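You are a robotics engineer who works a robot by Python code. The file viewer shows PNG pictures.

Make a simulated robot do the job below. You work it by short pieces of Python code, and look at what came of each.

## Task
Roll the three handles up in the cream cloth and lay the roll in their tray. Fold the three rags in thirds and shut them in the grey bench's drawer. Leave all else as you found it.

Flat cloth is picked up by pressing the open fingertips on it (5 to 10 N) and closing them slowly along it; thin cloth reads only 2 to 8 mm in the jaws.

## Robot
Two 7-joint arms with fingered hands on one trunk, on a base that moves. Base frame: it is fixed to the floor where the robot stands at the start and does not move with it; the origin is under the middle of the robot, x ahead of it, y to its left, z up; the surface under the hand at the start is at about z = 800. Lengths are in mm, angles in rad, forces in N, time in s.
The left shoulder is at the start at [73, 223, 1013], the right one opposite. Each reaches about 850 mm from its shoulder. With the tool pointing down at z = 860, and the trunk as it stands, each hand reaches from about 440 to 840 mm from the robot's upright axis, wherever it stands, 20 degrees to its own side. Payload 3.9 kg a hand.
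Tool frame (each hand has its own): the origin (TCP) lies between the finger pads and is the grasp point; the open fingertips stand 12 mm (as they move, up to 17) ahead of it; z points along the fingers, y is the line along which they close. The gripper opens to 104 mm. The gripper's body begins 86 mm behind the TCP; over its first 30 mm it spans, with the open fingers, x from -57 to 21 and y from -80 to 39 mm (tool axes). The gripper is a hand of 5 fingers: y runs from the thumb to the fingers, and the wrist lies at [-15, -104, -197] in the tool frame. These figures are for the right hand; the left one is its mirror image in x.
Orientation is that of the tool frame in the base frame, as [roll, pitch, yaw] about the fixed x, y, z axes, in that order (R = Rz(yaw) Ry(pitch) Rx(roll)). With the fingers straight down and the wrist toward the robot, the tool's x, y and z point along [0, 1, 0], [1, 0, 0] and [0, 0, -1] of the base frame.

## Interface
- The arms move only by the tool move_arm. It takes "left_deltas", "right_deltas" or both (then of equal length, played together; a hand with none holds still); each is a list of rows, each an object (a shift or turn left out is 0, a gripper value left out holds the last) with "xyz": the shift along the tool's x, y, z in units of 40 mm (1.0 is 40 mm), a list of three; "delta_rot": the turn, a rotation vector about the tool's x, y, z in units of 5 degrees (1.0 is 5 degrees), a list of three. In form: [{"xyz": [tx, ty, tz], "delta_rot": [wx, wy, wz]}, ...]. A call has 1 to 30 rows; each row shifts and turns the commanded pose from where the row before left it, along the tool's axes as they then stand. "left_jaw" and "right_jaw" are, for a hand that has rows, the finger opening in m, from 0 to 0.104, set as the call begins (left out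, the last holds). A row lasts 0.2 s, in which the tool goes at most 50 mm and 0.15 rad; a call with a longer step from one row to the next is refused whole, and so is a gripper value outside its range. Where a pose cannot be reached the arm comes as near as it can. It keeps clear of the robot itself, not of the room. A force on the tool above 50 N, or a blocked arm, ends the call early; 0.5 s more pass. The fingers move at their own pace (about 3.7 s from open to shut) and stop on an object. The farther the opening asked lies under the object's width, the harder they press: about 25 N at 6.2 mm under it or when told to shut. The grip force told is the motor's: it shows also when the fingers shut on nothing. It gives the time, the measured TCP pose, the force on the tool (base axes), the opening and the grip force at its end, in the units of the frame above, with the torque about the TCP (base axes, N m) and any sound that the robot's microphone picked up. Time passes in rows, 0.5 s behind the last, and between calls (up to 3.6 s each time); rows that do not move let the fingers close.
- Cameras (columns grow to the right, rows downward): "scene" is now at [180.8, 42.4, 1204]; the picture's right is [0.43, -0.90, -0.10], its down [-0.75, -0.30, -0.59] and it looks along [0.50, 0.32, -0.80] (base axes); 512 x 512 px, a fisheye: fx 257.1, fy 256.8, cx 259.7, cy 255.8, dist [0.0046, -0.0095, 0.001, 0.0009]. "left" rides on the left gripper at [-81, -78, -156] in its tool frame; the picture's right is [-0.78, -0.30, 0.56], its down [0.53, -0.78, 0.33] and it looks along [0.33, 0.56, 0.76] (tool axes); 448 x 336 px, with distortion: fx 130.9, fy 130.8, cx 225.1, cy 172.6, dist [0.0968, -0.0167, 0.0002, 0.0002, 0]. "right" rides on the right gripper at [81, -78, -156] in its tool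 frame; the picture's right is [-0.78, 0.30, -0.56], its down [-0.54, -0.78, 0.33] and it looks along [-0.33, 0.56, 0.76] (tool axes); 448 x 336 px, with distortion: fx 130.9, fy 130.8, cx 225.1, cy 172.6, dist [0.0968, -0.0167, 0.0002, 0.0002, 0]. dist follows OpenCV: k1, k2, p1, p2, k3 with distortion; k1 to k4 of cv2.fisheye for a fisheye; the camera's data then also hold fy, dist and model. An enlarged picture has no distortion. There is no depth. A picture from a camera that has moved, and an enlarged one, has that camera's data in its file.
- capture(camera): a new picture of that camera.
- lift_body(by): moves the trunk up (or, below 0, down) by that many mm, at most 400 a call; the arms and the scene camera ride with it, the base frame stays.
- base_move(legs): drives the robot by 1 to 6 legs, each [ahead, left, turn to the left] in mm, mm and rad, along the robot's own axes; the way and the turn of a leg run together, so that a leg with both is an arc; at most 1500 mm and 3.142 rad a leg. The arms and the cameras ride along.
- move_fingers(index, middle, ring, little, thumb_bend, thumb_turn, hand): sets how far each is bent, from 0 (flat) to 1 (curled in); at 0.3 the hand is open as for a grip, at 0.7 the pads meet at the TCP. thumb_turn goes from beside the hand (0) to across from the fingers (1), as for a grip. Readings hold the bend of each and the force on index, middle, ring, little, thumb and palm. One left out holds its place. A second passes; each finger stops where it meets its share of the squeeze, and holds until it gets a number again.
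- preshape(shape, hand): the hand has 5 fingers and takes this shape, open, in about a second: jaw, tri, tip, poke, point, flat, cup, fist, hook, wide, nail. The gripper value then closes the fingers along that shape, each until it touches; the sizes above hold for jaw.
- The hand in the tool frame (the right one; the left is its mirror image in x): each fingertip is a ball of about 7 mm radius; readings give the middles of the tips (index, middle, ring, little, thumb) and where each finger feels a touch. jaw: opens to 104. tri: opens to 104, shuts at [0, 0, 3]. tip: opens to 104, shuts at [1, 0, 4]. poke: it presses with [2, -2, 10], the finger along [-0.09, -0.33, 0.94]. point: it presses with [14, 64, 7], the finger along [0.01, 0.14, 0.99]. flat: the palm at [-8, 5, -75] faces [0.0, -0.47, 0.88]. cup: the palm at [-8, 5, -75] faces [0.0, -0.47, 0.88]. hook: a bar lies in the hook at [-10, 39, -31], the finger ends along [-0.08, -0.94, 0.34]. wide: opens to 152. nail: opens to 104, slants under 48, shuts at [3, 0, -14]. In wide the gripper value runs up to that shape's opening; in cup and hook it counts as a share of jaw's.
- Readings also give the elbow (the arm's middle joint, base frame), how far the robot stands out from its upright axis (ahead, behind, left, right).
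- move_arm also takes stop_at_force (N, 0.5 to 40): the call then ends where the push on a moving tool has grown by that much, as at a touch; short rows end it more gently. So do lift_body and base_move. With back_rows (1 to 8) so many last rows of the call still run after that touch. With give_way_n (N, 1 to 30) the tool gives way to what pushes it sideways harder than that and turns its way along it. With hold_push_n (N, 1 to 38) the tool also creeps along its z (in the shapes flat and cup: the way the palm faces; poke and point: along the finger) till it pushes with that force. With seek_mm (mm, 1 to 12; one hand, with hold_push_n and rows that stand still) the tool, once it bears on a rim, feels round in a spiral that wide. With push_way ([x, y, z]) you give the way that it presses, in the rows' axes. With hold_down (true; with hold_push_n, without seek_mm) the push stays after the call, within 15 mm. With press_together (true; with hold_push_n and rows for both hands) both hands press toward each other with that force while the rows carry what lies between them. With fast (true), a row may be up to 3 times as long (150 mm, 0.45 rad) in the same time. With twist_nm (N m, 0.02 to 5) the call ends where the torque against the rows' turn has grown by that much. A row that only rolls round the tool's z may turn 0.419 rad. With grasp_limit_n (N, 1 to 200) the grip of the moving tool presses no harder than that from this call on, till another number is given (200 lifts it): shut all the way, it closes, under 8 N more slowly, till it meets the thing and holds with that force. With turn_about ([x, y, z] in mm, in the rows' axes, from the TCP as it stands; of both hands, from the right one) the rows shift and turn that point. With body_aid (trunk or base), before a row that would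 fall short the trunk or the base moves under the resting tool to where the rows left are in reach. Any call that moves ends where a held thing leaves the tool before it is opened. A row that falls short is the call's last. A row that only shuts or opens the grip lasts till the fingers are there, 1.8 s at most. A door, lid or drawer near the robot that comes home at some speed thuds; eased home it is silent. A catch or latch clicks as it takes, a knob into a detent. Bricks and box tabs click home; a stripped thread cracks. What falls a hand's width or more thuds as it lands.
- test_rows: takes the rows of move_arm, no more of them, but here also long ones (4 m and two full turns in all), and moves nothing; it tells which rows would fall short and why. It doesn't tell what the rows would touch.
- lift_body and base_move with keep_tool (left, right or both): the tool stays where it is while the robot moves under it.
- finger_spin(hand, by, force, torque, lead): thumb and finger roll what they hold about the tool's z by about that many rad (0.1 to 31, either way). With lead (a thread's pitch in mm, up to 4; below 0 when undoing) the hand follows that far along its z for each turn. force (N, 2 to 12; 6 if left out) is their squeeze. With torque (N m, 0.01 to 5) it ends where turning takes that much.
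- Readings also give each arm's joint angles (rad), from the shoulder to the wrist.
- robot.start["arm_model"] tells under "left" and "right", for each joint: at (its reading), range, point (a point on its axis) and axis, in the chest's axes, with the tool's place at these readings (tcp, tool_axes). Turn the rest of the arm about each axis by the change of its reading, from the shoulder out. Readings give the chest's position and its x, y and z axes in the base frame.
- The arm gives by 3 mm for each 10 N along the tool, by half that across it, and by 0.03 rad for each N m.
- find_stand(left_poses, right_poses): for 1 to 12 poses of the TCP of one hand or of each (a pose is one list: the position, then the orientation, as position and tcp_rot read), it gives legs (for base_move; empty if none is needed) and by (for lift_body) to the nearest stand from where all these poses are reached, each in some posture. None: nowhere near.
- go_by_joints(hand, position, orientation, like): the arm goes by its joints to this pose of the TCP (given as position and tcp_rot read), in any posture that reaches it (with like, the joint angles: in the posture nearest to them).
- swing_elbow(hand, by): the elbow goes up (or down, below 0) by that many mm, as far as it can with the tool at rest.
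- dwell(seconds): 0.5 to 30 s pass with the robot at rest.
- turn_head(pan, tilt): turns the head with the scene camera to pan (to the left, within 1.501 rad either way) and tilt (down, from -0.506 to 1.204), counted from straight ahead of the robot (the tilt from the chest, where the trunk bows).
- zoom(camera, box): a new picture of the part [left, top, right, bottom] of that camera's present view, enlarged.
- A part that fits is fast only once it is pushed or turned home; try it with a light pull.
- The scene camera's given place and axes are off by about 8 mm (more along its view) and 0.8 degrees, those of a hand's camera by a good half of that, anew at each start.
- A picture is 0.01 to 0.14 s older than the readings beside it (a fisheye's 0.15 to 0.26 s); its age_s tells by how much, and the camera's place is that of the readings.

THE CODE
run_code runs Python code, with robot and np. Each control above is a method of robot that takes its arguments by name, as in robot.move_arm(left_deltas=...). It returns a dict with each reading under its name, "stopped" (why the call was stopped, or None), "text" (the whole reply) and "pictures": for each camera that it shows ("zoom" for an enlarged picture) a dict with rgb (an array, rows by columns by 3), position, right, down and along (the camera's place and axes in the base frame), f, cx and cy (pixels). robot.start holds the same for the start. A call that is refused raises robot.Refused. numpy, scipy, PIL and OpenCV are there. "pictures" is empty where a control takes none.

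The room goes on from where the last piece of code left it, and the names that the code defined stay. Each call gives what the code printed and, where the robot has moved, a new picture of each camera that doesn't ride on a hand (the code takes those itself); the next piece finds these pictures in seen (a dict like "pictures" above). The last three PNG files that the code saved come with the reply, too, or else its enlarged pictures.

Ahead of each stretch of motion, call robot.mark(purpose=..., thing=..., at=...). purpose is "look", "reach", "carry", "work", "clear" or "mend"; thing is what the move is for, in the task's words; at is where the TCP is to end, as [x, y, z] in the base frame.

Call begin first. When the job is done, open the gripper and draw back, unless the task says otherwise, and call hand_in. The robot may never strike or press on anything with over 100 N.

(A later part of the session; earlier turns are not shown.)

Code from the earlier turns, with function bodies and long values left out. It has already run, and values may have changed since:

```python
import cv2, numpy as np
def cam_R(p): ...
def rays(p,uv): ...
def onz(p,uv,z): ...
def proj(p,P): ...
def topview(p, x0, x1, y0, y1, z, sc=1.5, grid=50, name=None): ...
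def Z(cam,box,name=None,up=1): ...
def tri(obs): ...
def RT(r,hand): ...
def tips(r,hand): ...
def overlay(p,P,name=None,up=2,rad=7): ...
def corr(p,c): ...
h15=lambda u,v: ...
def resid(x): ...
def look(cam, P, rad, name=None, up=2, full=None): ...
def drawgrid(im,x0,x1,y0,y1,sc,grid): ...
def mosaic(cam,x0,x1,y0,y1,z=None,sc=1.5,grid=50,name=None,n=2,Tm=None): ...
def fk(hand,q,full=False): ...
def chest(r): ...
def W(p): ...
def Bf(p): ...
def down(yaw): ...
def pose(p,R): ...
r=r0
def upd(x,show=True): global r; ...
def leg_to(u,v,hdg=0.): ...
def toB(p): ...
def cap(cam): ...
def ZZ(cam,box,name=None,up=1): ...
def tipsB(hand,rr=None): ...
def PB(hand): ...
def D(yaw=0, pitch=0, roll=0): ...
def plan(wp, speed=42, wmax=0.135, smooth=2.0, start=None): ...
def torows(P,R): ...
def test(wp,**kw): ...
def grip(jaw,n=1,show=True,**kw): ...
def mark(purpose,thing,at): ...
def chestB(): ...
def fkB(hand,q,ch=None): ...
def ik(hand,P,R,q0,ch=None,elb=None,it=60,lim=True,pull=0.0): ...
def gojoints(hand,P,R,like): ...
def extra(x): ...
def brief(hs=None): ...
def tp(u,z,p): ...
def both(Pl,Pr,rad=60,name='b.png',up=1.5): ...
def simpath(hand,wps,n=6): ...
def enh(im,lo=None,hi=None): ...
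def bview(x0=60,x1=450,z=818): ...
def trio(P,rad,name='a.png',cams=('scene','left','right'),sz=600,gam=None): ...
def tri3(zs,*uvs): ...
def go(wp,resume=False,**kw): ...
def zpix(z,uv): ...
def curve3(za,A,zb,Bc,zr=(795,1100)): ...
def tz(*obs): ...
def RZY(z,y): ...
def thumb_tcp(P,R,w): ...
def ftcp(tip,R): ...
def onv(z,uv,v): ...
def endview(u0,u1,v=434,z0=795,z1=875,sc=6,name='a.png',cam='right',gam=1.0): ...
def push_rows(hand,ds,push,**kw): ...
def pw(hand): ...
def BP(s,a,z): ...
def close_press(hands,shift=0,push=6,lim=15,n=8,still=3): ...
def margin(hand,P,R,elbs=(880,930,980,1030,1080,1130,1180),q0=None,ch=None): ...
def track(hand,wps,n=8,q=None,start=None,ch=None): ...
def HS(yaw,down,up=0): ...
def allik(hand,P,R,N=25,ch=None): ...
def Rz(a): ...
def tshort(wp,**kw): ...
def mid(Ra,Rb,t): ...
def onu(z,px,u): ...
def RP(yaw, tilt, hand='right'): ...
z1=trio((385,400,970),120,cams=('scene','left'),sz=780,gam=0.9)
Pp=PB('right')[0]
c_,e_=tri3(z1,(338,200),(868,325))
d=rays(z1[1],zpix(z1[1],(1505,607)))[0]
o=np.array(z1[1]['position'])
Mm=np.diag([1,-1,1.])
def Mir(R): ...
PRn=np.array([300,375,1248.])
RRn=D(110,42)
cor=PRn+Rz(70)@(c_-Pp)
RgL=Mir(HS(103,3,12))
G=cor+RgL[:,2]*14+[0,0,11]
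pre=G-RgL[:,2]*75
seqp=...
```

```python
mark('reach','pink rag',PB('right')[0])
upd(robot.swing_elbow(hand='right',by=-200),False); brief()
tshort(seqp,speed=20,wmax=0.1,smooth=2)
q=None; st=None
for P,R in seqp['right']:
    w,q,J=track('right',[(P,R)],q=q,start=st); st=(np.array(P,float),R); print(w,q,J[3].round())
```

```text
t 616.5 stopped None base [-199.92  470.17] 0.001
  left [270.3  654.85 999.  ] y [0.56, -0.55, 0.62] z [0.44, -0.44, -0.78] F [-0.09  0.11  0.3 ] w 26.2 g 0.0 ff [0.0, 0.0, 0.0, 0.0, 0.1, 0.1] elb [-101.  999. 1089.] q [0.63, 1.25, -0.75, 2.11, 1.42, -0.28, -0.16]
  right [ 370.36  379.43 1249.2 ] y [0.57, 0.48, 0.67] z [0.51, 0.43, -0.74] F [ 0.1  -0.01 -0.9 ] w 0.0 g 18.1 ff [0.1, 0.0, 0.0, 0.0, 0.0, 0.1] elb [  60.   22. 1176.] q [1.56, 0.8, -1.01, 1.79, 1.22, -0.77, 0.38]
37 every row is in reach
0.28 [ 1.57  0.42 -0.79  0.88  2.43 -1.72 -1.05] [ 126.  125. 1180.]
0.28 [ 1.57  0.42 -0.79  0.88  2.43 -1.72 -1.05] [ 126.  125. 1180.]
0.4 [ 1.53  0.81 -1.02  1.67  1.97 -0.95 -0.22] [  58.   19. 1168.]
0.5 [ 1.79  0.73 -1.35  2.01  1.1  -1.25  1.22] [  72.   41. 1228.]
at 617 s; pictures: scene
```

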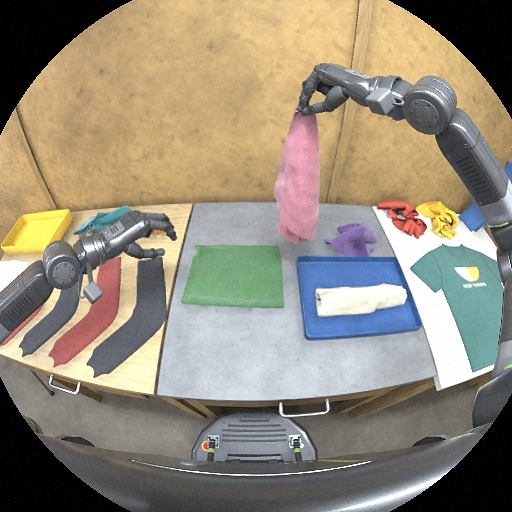

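```python
mark('reach','pink rag',pre)
x=go({'right':[(PRn,RRn)],'left':[(pre,RgL)]},jaw={'left':32},speed=18,wmax=0.08,smooth=4,still=2)
z1=trio((285,440,1015),70,cams=('scene','left'),sz=750,gam=0.8); print(tipsB('left')[[0,1,4]])
```

```text
t 621.4 stopped None base [-199.92  470.17] 0.001
  left [ 297.11  498.05 1017.4 ] y [0.95, -0.23, 0.2] z [-0.23, -0.97, -0.06] F [-0.18  0.93  0.5 ] w 31.4 g 0.0 ff [0.0, 0.1, 0.1, 0.1, 0.0, 0.0] elb [-12. 873. 958.] q [0.63, 0.62, -0.7, 1.64, 2.28, -0.57, -0.01]
  right [ 300.01  374.87 1248.  ] y [-0.25, 0.7, 0.67] z [-0.23, 0.63, -0.74] F [-0.04 -0.3  -0.8 ] w 0.0 g 18.1 ff [0.1, 0.0, 0.1, 0.1, 0.1, 0.0] elb [ 126.  126. 1174.] q [1.55, 0.42, -0.74, 0.9, 2.4, -1.72, -1.02]
   + left_mean force [-0.51, 0.89, 0.51]
   + right_mean force [0.06, -0.21, -0.82]
offsets [   0  750 1759]
[[ 316.08  488.6  1030.86]
 [ 319.04  488.43 1012.98]
 [ 273.84  500.98 1012.99]]
at 622 s; pictures: scene, a.png
```

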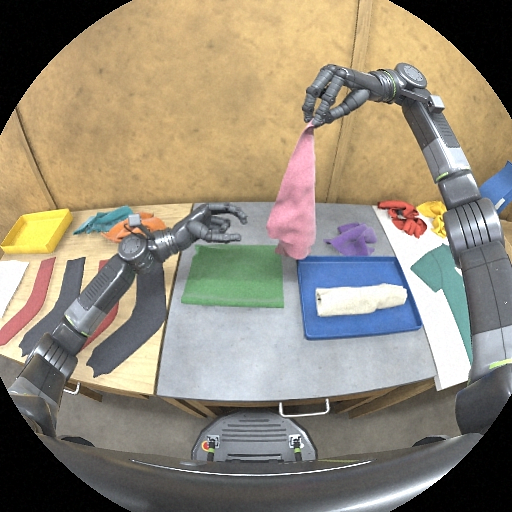

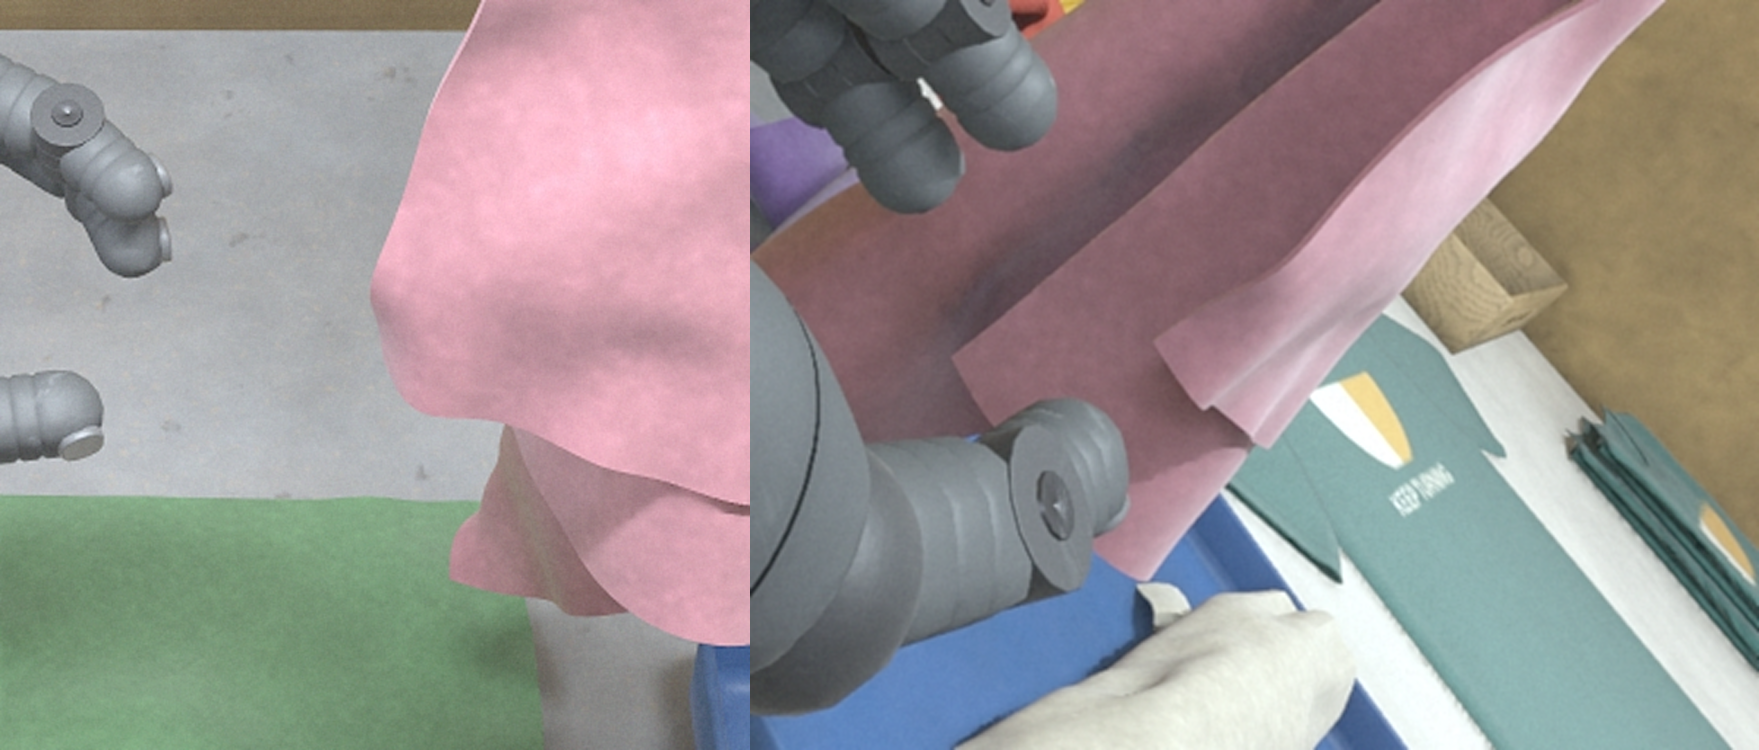

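```python
print(curve3(z1[1],[(1155,343),(1205,408),(1275,270),(1330,215),(1400,130)],z1[0],[(485,0),(445,80),(425,130),(400,210),(372,285),(375,320),(395,385),(415,412),(500,422),(545,435),(610,465)]).round(1))
z1=trio((285,440,1015),55,cams=('scene','left'),sz=750,gam=0.8)
```

```text
[[ 290.5  437.2 1004.5    1.5]
 [ 284.2  395.1  988.5    0.6]
 [ 285.4  441.8 1029.     0.7]
 [ 286.5  439.1 1040.5    3.2]
 [ 289.8  434.8 1056.5    2.8]]
offsets [   0  750 1759]
at 623 s; pictures: a.png
```

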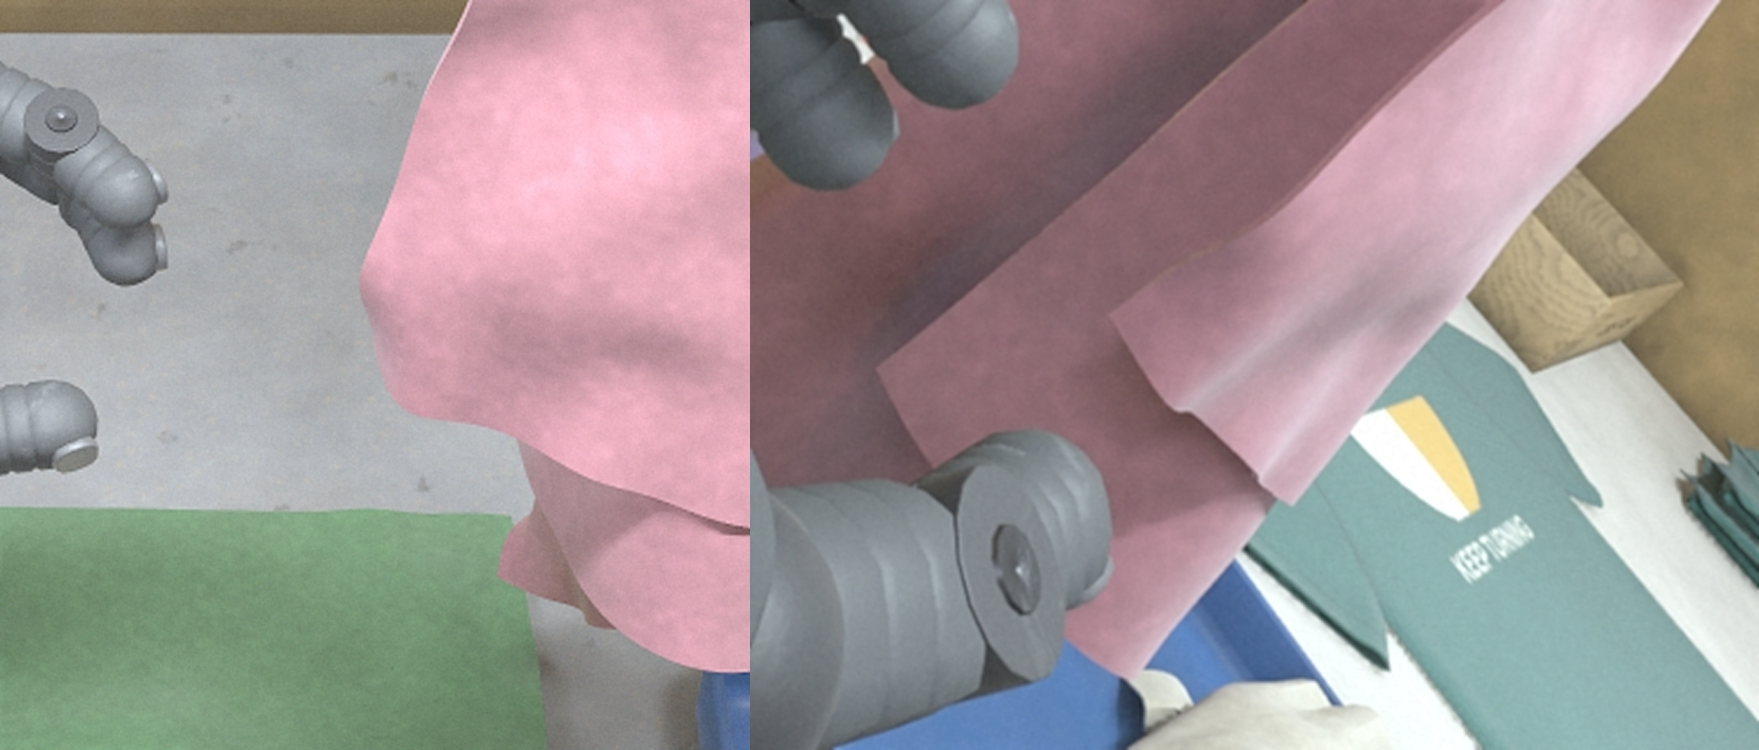

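```python
pl_=[(470,0),(432,80),(400,175),(368,250),(359,285),(370,325),(382,375),(400,408),(430,418),(490,426),(540,450),(600,478),(750,528)]
print(curve3(z1[1],[(1110,317),(1140,360),(1175,408),(1260,478),(1180,262),(1260,220),(1330,150)],z1[0],pl_).round(1))
print(tri3(z1,(392,400),(1110,317)))
```

```text
[[ 296.6  439.9 1005.     1.9]
 [ 290.9  436.7 1003.5    1.8]
 [ 287.8  413.8  994.5    0.6]
 [ 278.   380.   985.5    0.1]
 [ 295.4  441.1 1017.     2.5]
 [ 291.9  444.  1029.     0.5]
 [ 292.8  442.3 1040.5    1.8]]
(array([ 295.37,  436.67, 1001.46]), array([3.01, 3.01]))
at 623 s; pictures: none, as the robot has not moved
```

```python
G=np.array([290,426,1016.]); mark('reach','pink rag',G)
x=go({'left':[(G,RgL)]},speed=18,still=0,show=False)
x=grip({'left':0},4,grasp_limit_n=18)
z1=trio((288,428,1012),45,cams=('scene','left'),sz=600,gam=0.7); print(tipsB('left').round(1)[[0,1,4]])
```

```text
t 627.9 stopped None base [-199.92  470.17] 0.001
  left [ 290.32  426.53 1015.9 ] y [0.95, -0.23, 0.21] z [-0.23, -0.97, -0.05] F [-0.2   0.83  0.8 ] w 0.0 g 17.7 ff [0.1, 0.0, 0.1, 0.0, 0.1, 0.1] elb [ 10. 841. 954.] q [0.7, 0.52, -0.84, 1.64, 2.22, -0.4, 0.01]
  right [ 300.15  374.45 1247.7 ] y [-0.25, 0.7, 0.67] z [-0.22, 0.63, -0.74] F [-0.03 -0.2  -1.3 ] w 0.0 g 17.7 ff [0.0, 0.0, 0.0, 0.0, 0.1, 0.1] elb [ 126.  125. 1174.] q [1.55, 0.42, -0.74, 0.91, 2.4, -1.72, -1.03]
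   + left_mean force [-0.32, 0.79, 0.69]
   + right_mean force [0.06, -0.26, -1.22]
offsets [   0  600 1407]
[[ 290.6  421.1 1025.1]
 [ 293.   421.5 1006.5]
 [ 284.4  424.2 1015.8]]
at 628 s; pictures: scene, a.png
```

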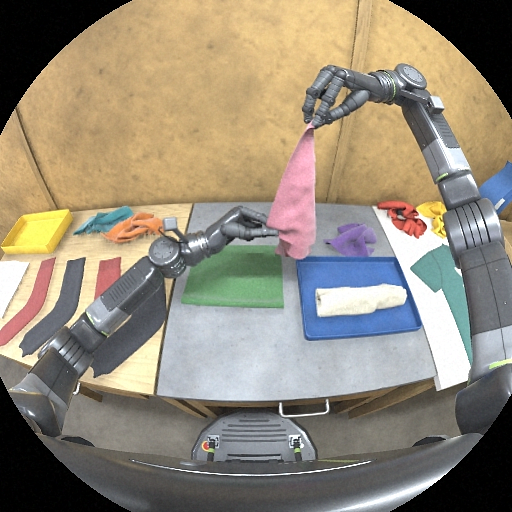

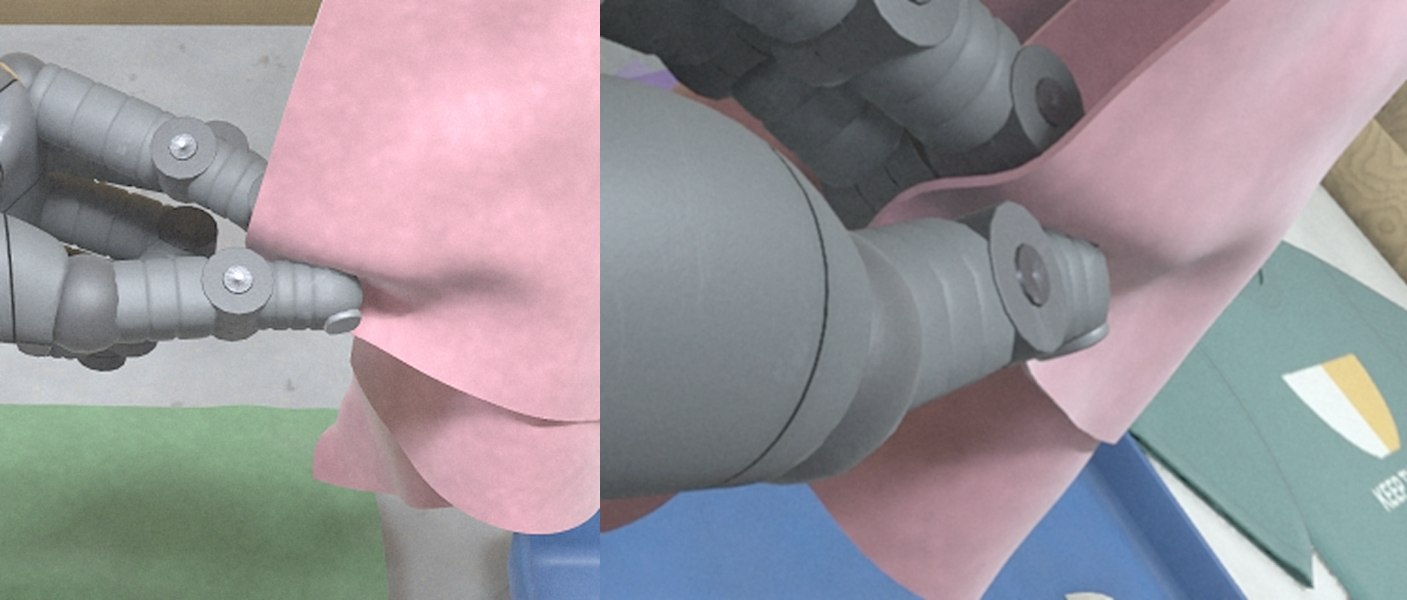

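```python
RRs=D(12,15,14); RLs=Mir(RRs); P0=PB('right')[0]
L=[];Rr=[]
for t_ in (0.33,0.66,1.0):
    pr_=P0*(1-t_)+np.array([275,400,1160])*t_
    a=np.radians(13+77*t_); d=np.array([-0.04*(1-t_),np.sin(a),-np.cos(a)]); d/=np.linalg.norm(d)
    Rr.append((pr_,mid(RRn,RRs,t_))); L.append((pr_+d*(228+5*t_),mid(RgL,RLs,t_)))
mark('work','pink rag',L[-1][0])
if tshort({'left':L,'right':Rr},speed=22,wmax=0.1,smooth=3):
    x=go({'left':L,'right':Rr},speed=22,wmax=0.1,smooth=3,still=2)
z1=trio((275,520,1010),220,cams=('scene',),sz=900,gam=0.9); za=z1[0]
z2=trio((275,520,900),200,'b.png',cams=('left','right'),sz=650,gam=0.9)
```

```text
20 every row is in reach
t 632.9 stopped None base [-199.92  470.17] 0.001
  left [ 274.55  632.23 1160.7 ] y [0.95, -0.2, 0.26] z [0.19, -0.29, -0.94] F [-0.06 -5.13 -0.4 ] w 0.0 g 18.1 ff [0.1, 0.0, 0.1, 0.1, 0.0, 0.0] elb [  -8.  970. 1221.] q [1.82, 1.07, -1.34, 2.1, 1.32, -1.12, 0.98]
  right [ 274.3   401.57 1160.8 ] y [0.95, 0.2, 0.26] z [0.19, 0.29, -0.94] F [ 0.02  5.64 -0.3 ] w 0.0 g 17.8 ff [0.0, 0.0, 0.0, 0.0, 0.0, 0.1] elb [  67.   33. 1215.] q [1.72, 0.77, -1.23, 2.08, 1.13, -1.3, 1.2]
   + left_mean force [0.55, -5.01, -0.34]
   + right_mean force [-0.78, 5.35, -0.4]
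offsets [  0 900]
offsets [   0  874 1748]
at 634 s; pictures: scene, a.png, b.png
```

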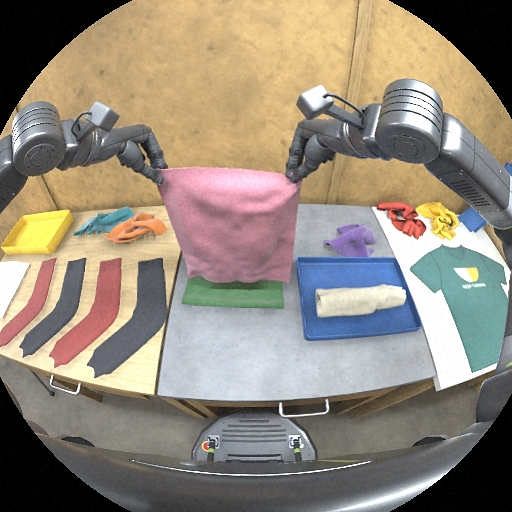

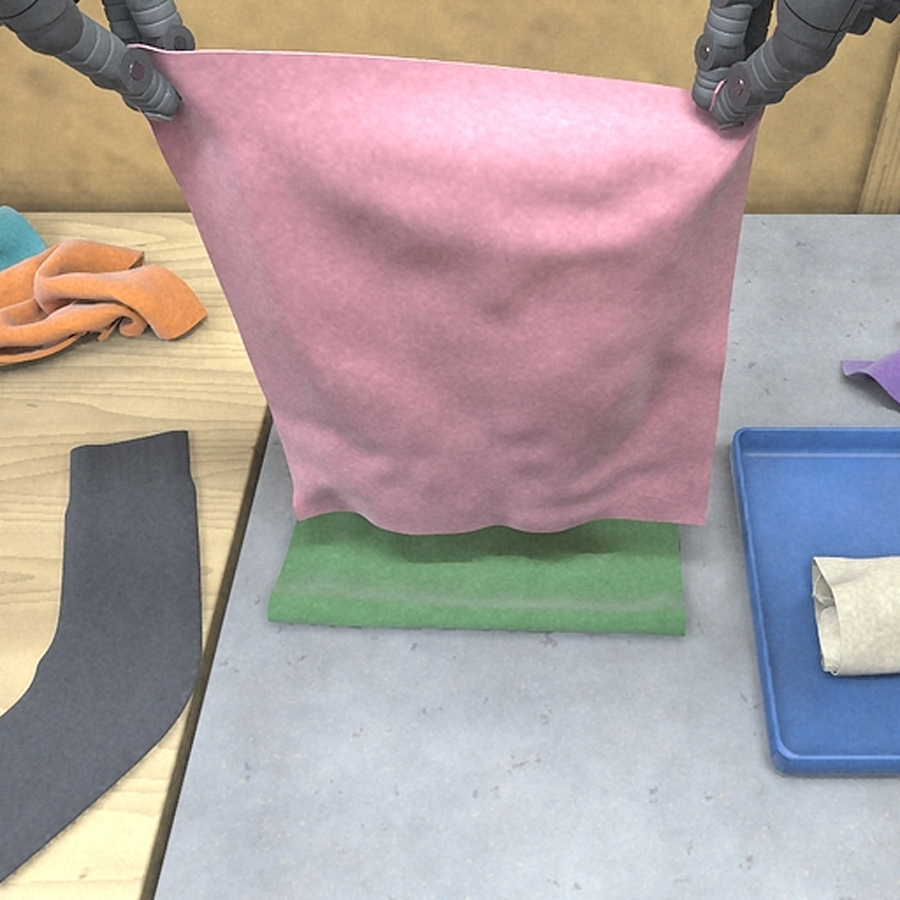

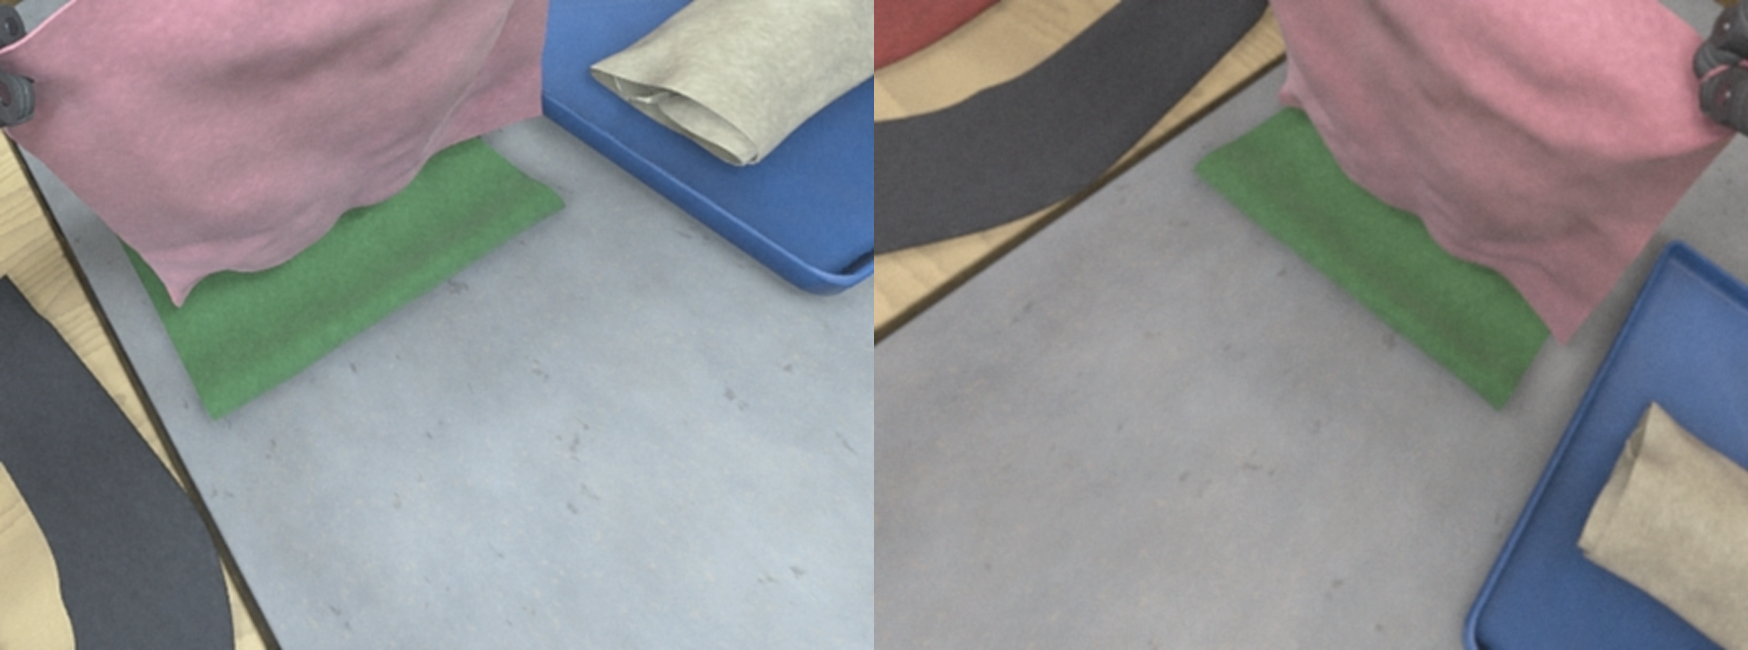

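```python
print(tz((za,(297,519)),(z2[0],(178,307)))); print(tz((za,(706,526)),(z2[1],(1563,347))))
print(onu(za,[(130,44),(165,50),(450,62),(690,90)],272).round())
print(r['text'][-900:] if 'text' in r else r.keys())
```

```text
(array([295.16, 639.36, 843.2 ]), array([1.05, 1.05]))
(array([259.81, 383.14, 882.28]), array([0.24, 0.24]))
[[ 272.  632. 1180.]
 [ 272.  619. 1177.]
 [ 272.  511. 1173.]
 [ 272.  417. 1162.]]
0.7, 5.6, -0.3]
right_mean force: [-0.78, 5.35, -0.4]
right_ft_torque: [0.11, -0.05, 0.0]
right_gripper_width: 0.0
right_gripper_force: 17.8
right_shape: tri
right_bend: [0.71, 0.71, 1.0, 1.0, 0.71, 1.0]
right_finger forces: [0.0, 0.0, 0.0, 0.0, 0.0, 0.1]
right_fingertips: [[6.9, 1.1, 3.5], [-9.7, 0.6, 4.0], [-25.1, -4.8, -64.1], [-37.0, -5.2, -69.6], [0.0, -6.1, 3.2]]
right_joint angles: [1.721, 0.766, -1.225, 2.084, 1.133, -1.297, 1.203]
right_elbow: [565.0, 102.0, 1215.0]
left joints allow a turn about the tool's z of: [3.491, -2.793]
right joints allow a turn about the tool's z of: [2.618, -3.665]
trunk travel left (down, up): [-293.0, 99.0]
robot x, y, heading: [244.7, 501.8, 0.129]
stands out: [510.0, 370.0, 570.0, 510.0]
chest position: [226.8, 499.4, 1180.5]
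chest axes: [[0.9913, 0.1264, -0.0361], [-0.1265, 0.992, -0.0004], [0.0358, 0.005, 0.9993]]
head pan, tilt: [-0.002, 0.801]
at 634 s; pictures: none, as the robot has not moved
```

```python
print(tri3(z2,(178,307),(1282,100))); print(tri3(z2,(541,116),(1563,347)))
z2=trio((275,515,860),150,'b.png',cams=('left','right'),sz=700,gam=0.9)
```

```text
(array([292.86, 637.93, 854.12]), array([0.46, 0.46]))
(array([263.48, 382.1 , 864.15]), array([1.26, 1.26]))
offsets [   0  942 1884]
at 635 s; pictures: b.png
```

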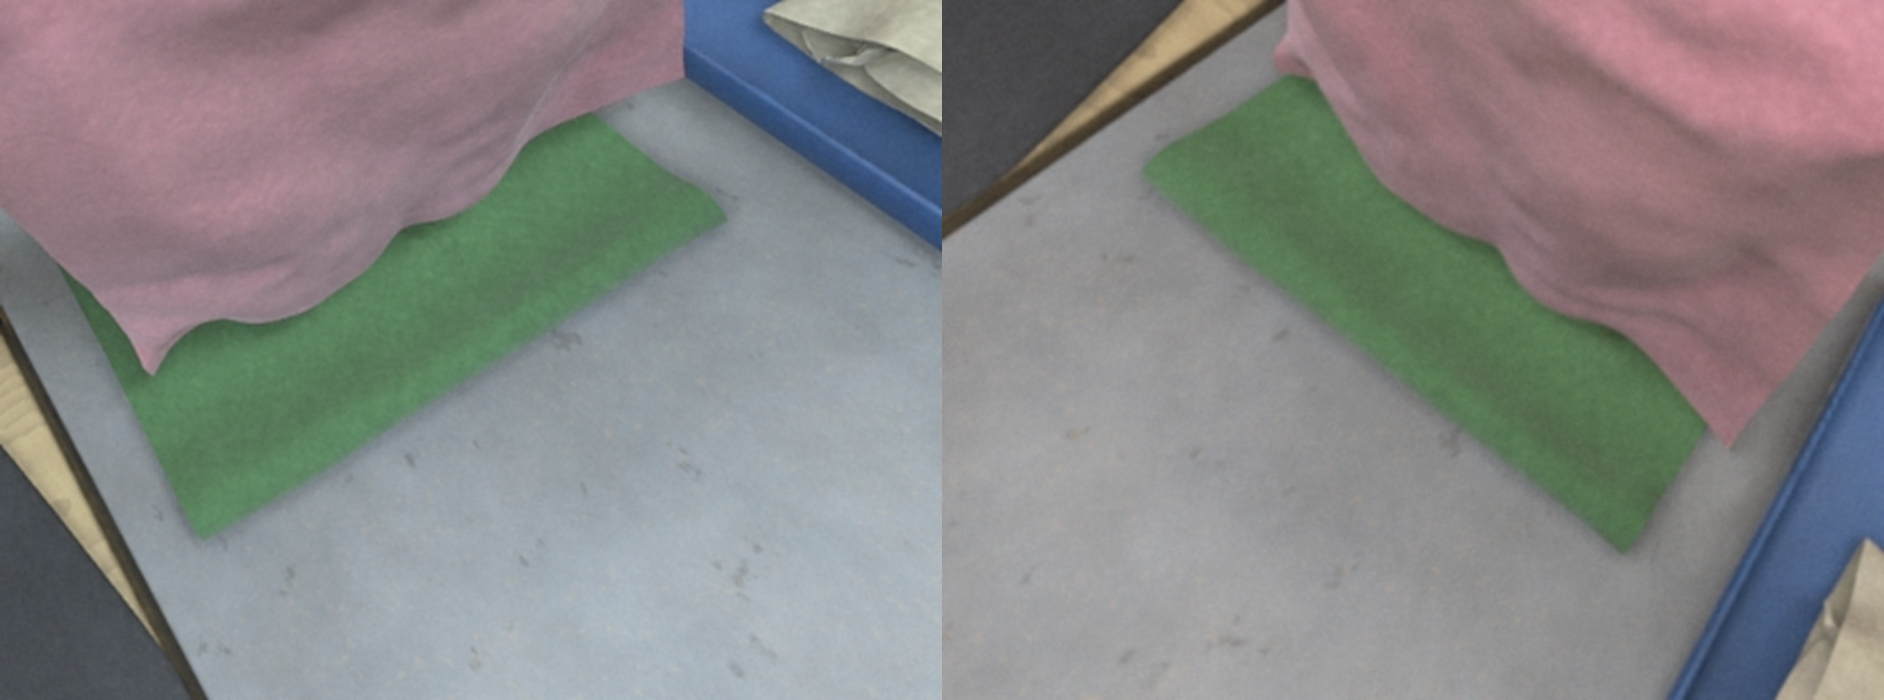

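```python
mark('carry','pink rag',(85,401,1160))
upd(robot.base_move(legs=[leg_to(-390,470,0)]),False); brief()
vL,vR=630,405
lay=[(78,1112),(125,1080),(210,1010),(293,955)]
RRa=[D(12,20,14),D(12,15,14),D(12,10,14),D(12,8,14)]
layL=[((u,vL,z),Mir(R)) for (u,z),R in zip(lay,RRa)]; layR=[((u,vR,z-6),R) for (u,z),R in zip(lay,RRa)]
c=190; fold=[(c+45,984),(c-10,992),(c-88,962),(c-119,924),(c-152,880),(c-176,846),(c-190,826)]
RRf=[D(12,10+4*i,14) for i in range(7)]
fL=[((u,vL,z),Mir(R)) for (u,z),R in zip(fold,RRf)]; fR=[((u+5,vR,z),R) for (u,z),R in zip(fold,RRf)]
tshort({'left':layL+fL,'right':layR+fR},speed=20,wmax=0.1,smooth=2)
```

```text
t 636.7 stopped None base [-391.99  469.38] -0.009
  left [  81.06  630.61 1161.8 ] y [0.94, -0.21, 0.26] z [0.19, -0.29, -0.94] F [-0.27 -5.21 -0.1 ] w 0.0 g 17.7 ff [0.0, 0.0, 0.0, 0.0, 0.0, 0.1] elb [-199.  969. 1222.] q [1.82, 1.07, -1.34, 2.1, 1.32, -1.12, 0.98]
  right [  79.81  399.98 1161.8 ] y [0.95, 0.2, 0.26] z [0.2, 0.29, -0.94] F [ 0.27  5.21 -0.7 ] w 0.0 g 17.6 ff [0.0, 0.0, 0.1, 0.0, 0.1, 0.0] elb [-128.   33. 1215.] q [1.72, 0.76, -1.23, 2.08, 1.13, -1.3, 1.2]
37 every row is in reach
at 637 s; pictures: scene
```

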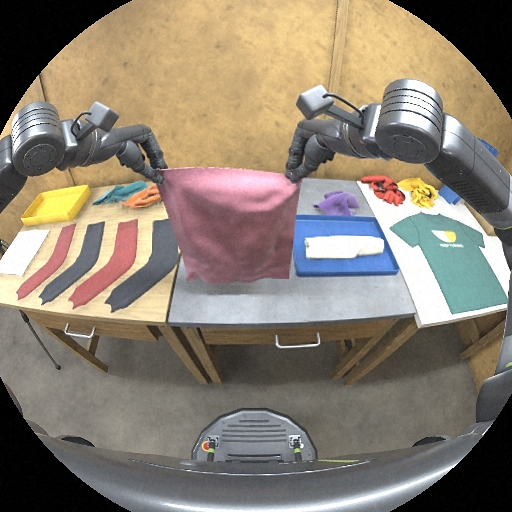

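```python
mark('work','pink rag',(293,vR,949))
x=go({'left':layL,'right':layR},speed=[12,14,16,16],wmax=0.08,smooth=3,still=1)
_=mosaic('scene',0,330,340,700,z=803,sc=2.4,name='b.png')
z1=trio((170,520,820),170,cams=('left','right'),sz=600,gam=0.9)
```

```text
t 642.6 stopped None base [-392.    469.28] -0.009
  left [294.22 629.19 954.4 ] y [0.97, -0.21, 0.14] z [0.08, -0.27, -0.96] F [-0.29 -0.67  0.3 ] w 0.0 g 17.8 ff [0.0, 0.0, 0.0, 0.0, 0.0, 0.0] elb [ -90.  860. 1143.] q [1.47, 0.6, -1.49, 1.15, 1.38, -0.71, 0.45]
  right [294.5  404.92 947.8 ] y [0.97, 0.21, 0.14] z [0.08, 0.27, -0.96] F [ 0.31  0.87 -0.3 ] w 0.0 g 18.3 ff [0.0, 0.0, 0.0, 0.0, 0.0, 0.0] elb [ -69.  140. 1122.] q [1.41, 0.39, -1.39, 1.1, 1.14, -0.78, 0.63]
offsets [   0  807 1614]
at 643 s; pictures: scene, b.png, a.png
```

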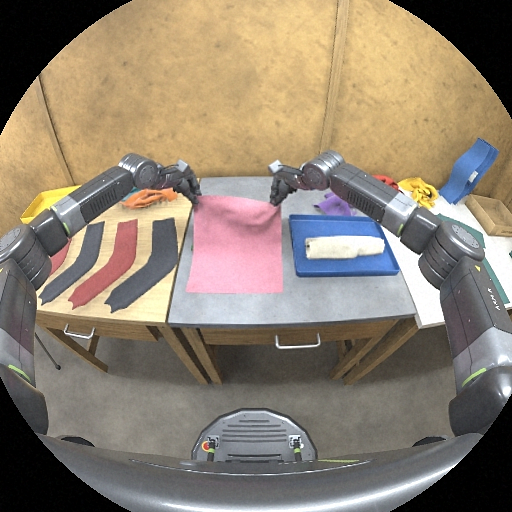

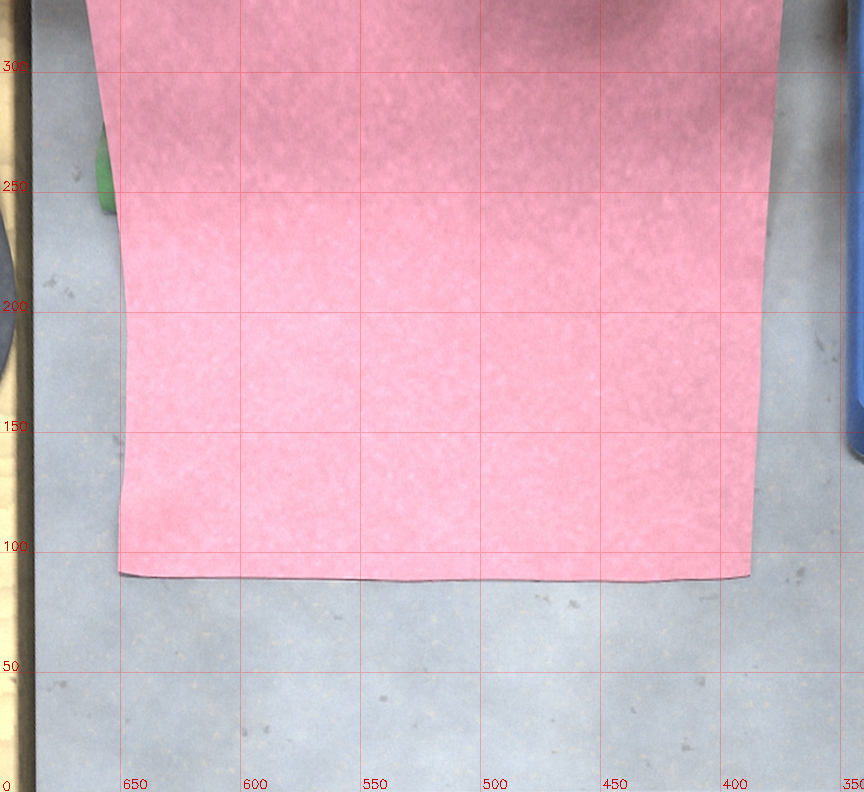

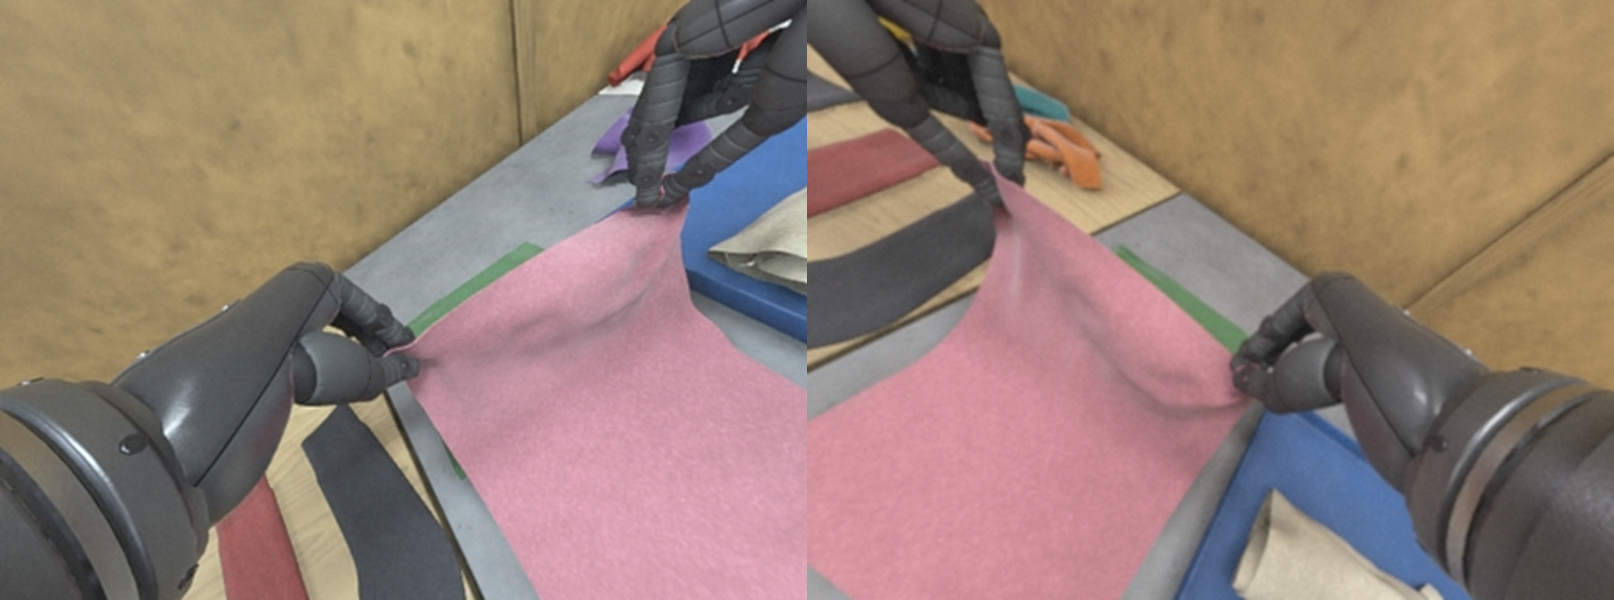

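```python
c=189; fold=[(c+49,982),(c-5,988),(c-82,958),(c-112,920),(c-144,876),(c-166,845)]
vL,vR=632,407
RRf=[D(12,10+5*i,12) for i in range(6)]
fL=[((u,vL,z+3),Mir(R)) for (u,z),R in zip(fold,RRf)]; fR=[((u+3,vR,z-2),R) for (u,z),R in zip(fold,RRf)]
mark('work','pink rag',(c-178,vR,824))
x=go({'left':fL,'right':fR},speed=[20,22,22,18,16,12],wmax=0.08,smooth=3,still=1)
_=mosaic('scene',-60,330,340,700,z=808,sc=2.2,name='b.png')
z1=trio((100,520,820),170,cams=('left','right'),sz=600,gam=0.9)
```

```text
t 648.1 stopped None base [-392.    469.28] -0.009
  left [ 21.72 630.99 849.2 ] y [0.8, -0.17, 0.57] z [0.5, -0.32, -0.8] F [-0.11 -0.09  0.5 ] w 0.0 g 18.0 ff [0.0, 0.1, 0.0, 0.0, 0.0, 0.0] elb [-277.  981. 1053.] q [0.64, 1.14, -1.41, 2.22, -0.66, -0.76, 1.89]
  right [ 24.98 407.95 844.8 ] y [0.8, 0.17, 0.57] z [0.5, 0.32, -0.8] F [ 0.37  0.56 -0.5 ] w 0.0 g 18.2 ff [0.0, 0.0, 0.0, 0.1, 0.0, 0.0] elb [-220.   22.  996.] q [0.73, 0.81, -1.52, 2.17, -0.55, -1.0, 1.72]
offsets [   0  807 1614]
at 648 s; pictures: scene, b.png, a.png
```

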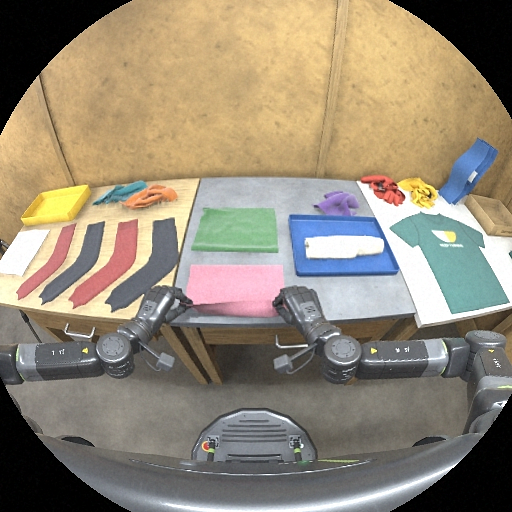

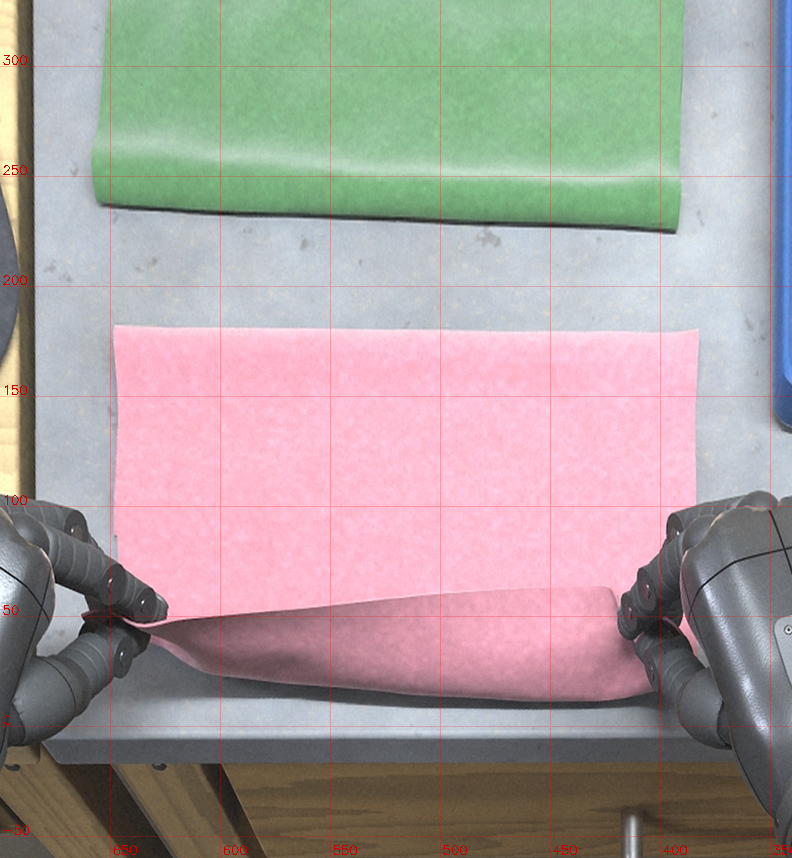

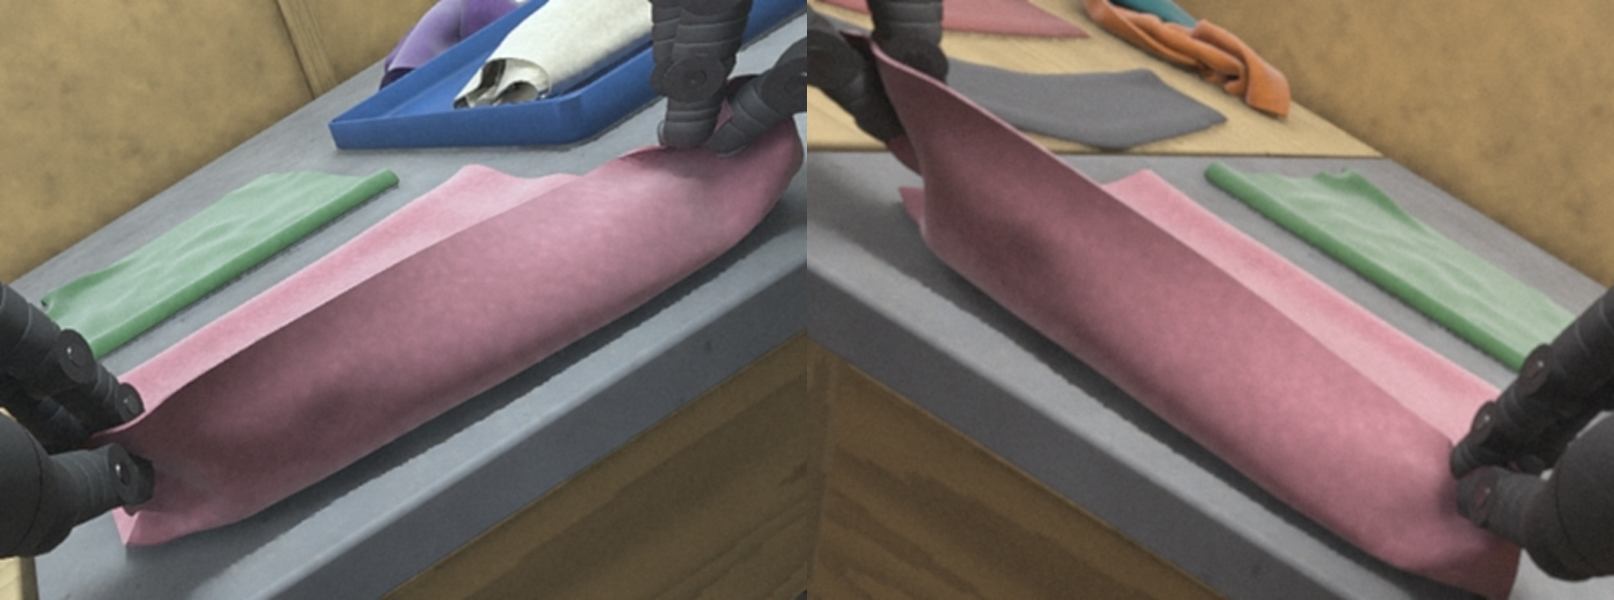

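```python
Rf=D(12,44,10)
wp={'left':[((2,632,834),Mir(D(12,40,11))),((-13,632,819),Mir(Rf))],'right':[((2,407,832),D(12,40,11)),((-15,407,819),Rf)]}
mark('work','pink rag',(-15,407,819))
x=go(wp,speed=9,wmax=0.06,smooth=2,still=1)
_=mosaic('scene',-80,260,340,700,z=804,sc=2.4,name='b.png')
z1=trio((40,520,810),170,cams=('left','right'),sz=600,gam=0.9)
```

```text
t 650.2 stopped None base [-392.    469.28] -0.009
  left [-12.57 631.67 819.  ] y [0.7, -0.15, 0.7] z [0.64, -0.31, -0.71] F [-0.06 -0.5   0.6 ] w 0.0 g 17.4 ff [0.0, 0.0, 0.0, 0.0, 0.0, 0.1] elb [-298.  974. 1026.] q [0.45, 1.09, -1.46, 2.14, -1.16, -0.91, 2.13]
  right [-15.77 407.04 818.4 ] y [0.7, 0.15, 0.69] z [0.63, 0.31, -0.71] F [-0.16  0.32 -0.4 ] w 0.0 g 17.9 ff [0.0, 0.0, 0.0, 0.0, 0.0, 0.0] elb [-254.   28.  966.] q [0.56, 0.79, -1.58, 2.12, -0.99, -1.09, 1.86]
offsets [   0  807 1614]
at 650 s; pictures: scene, b.png, a.png
```

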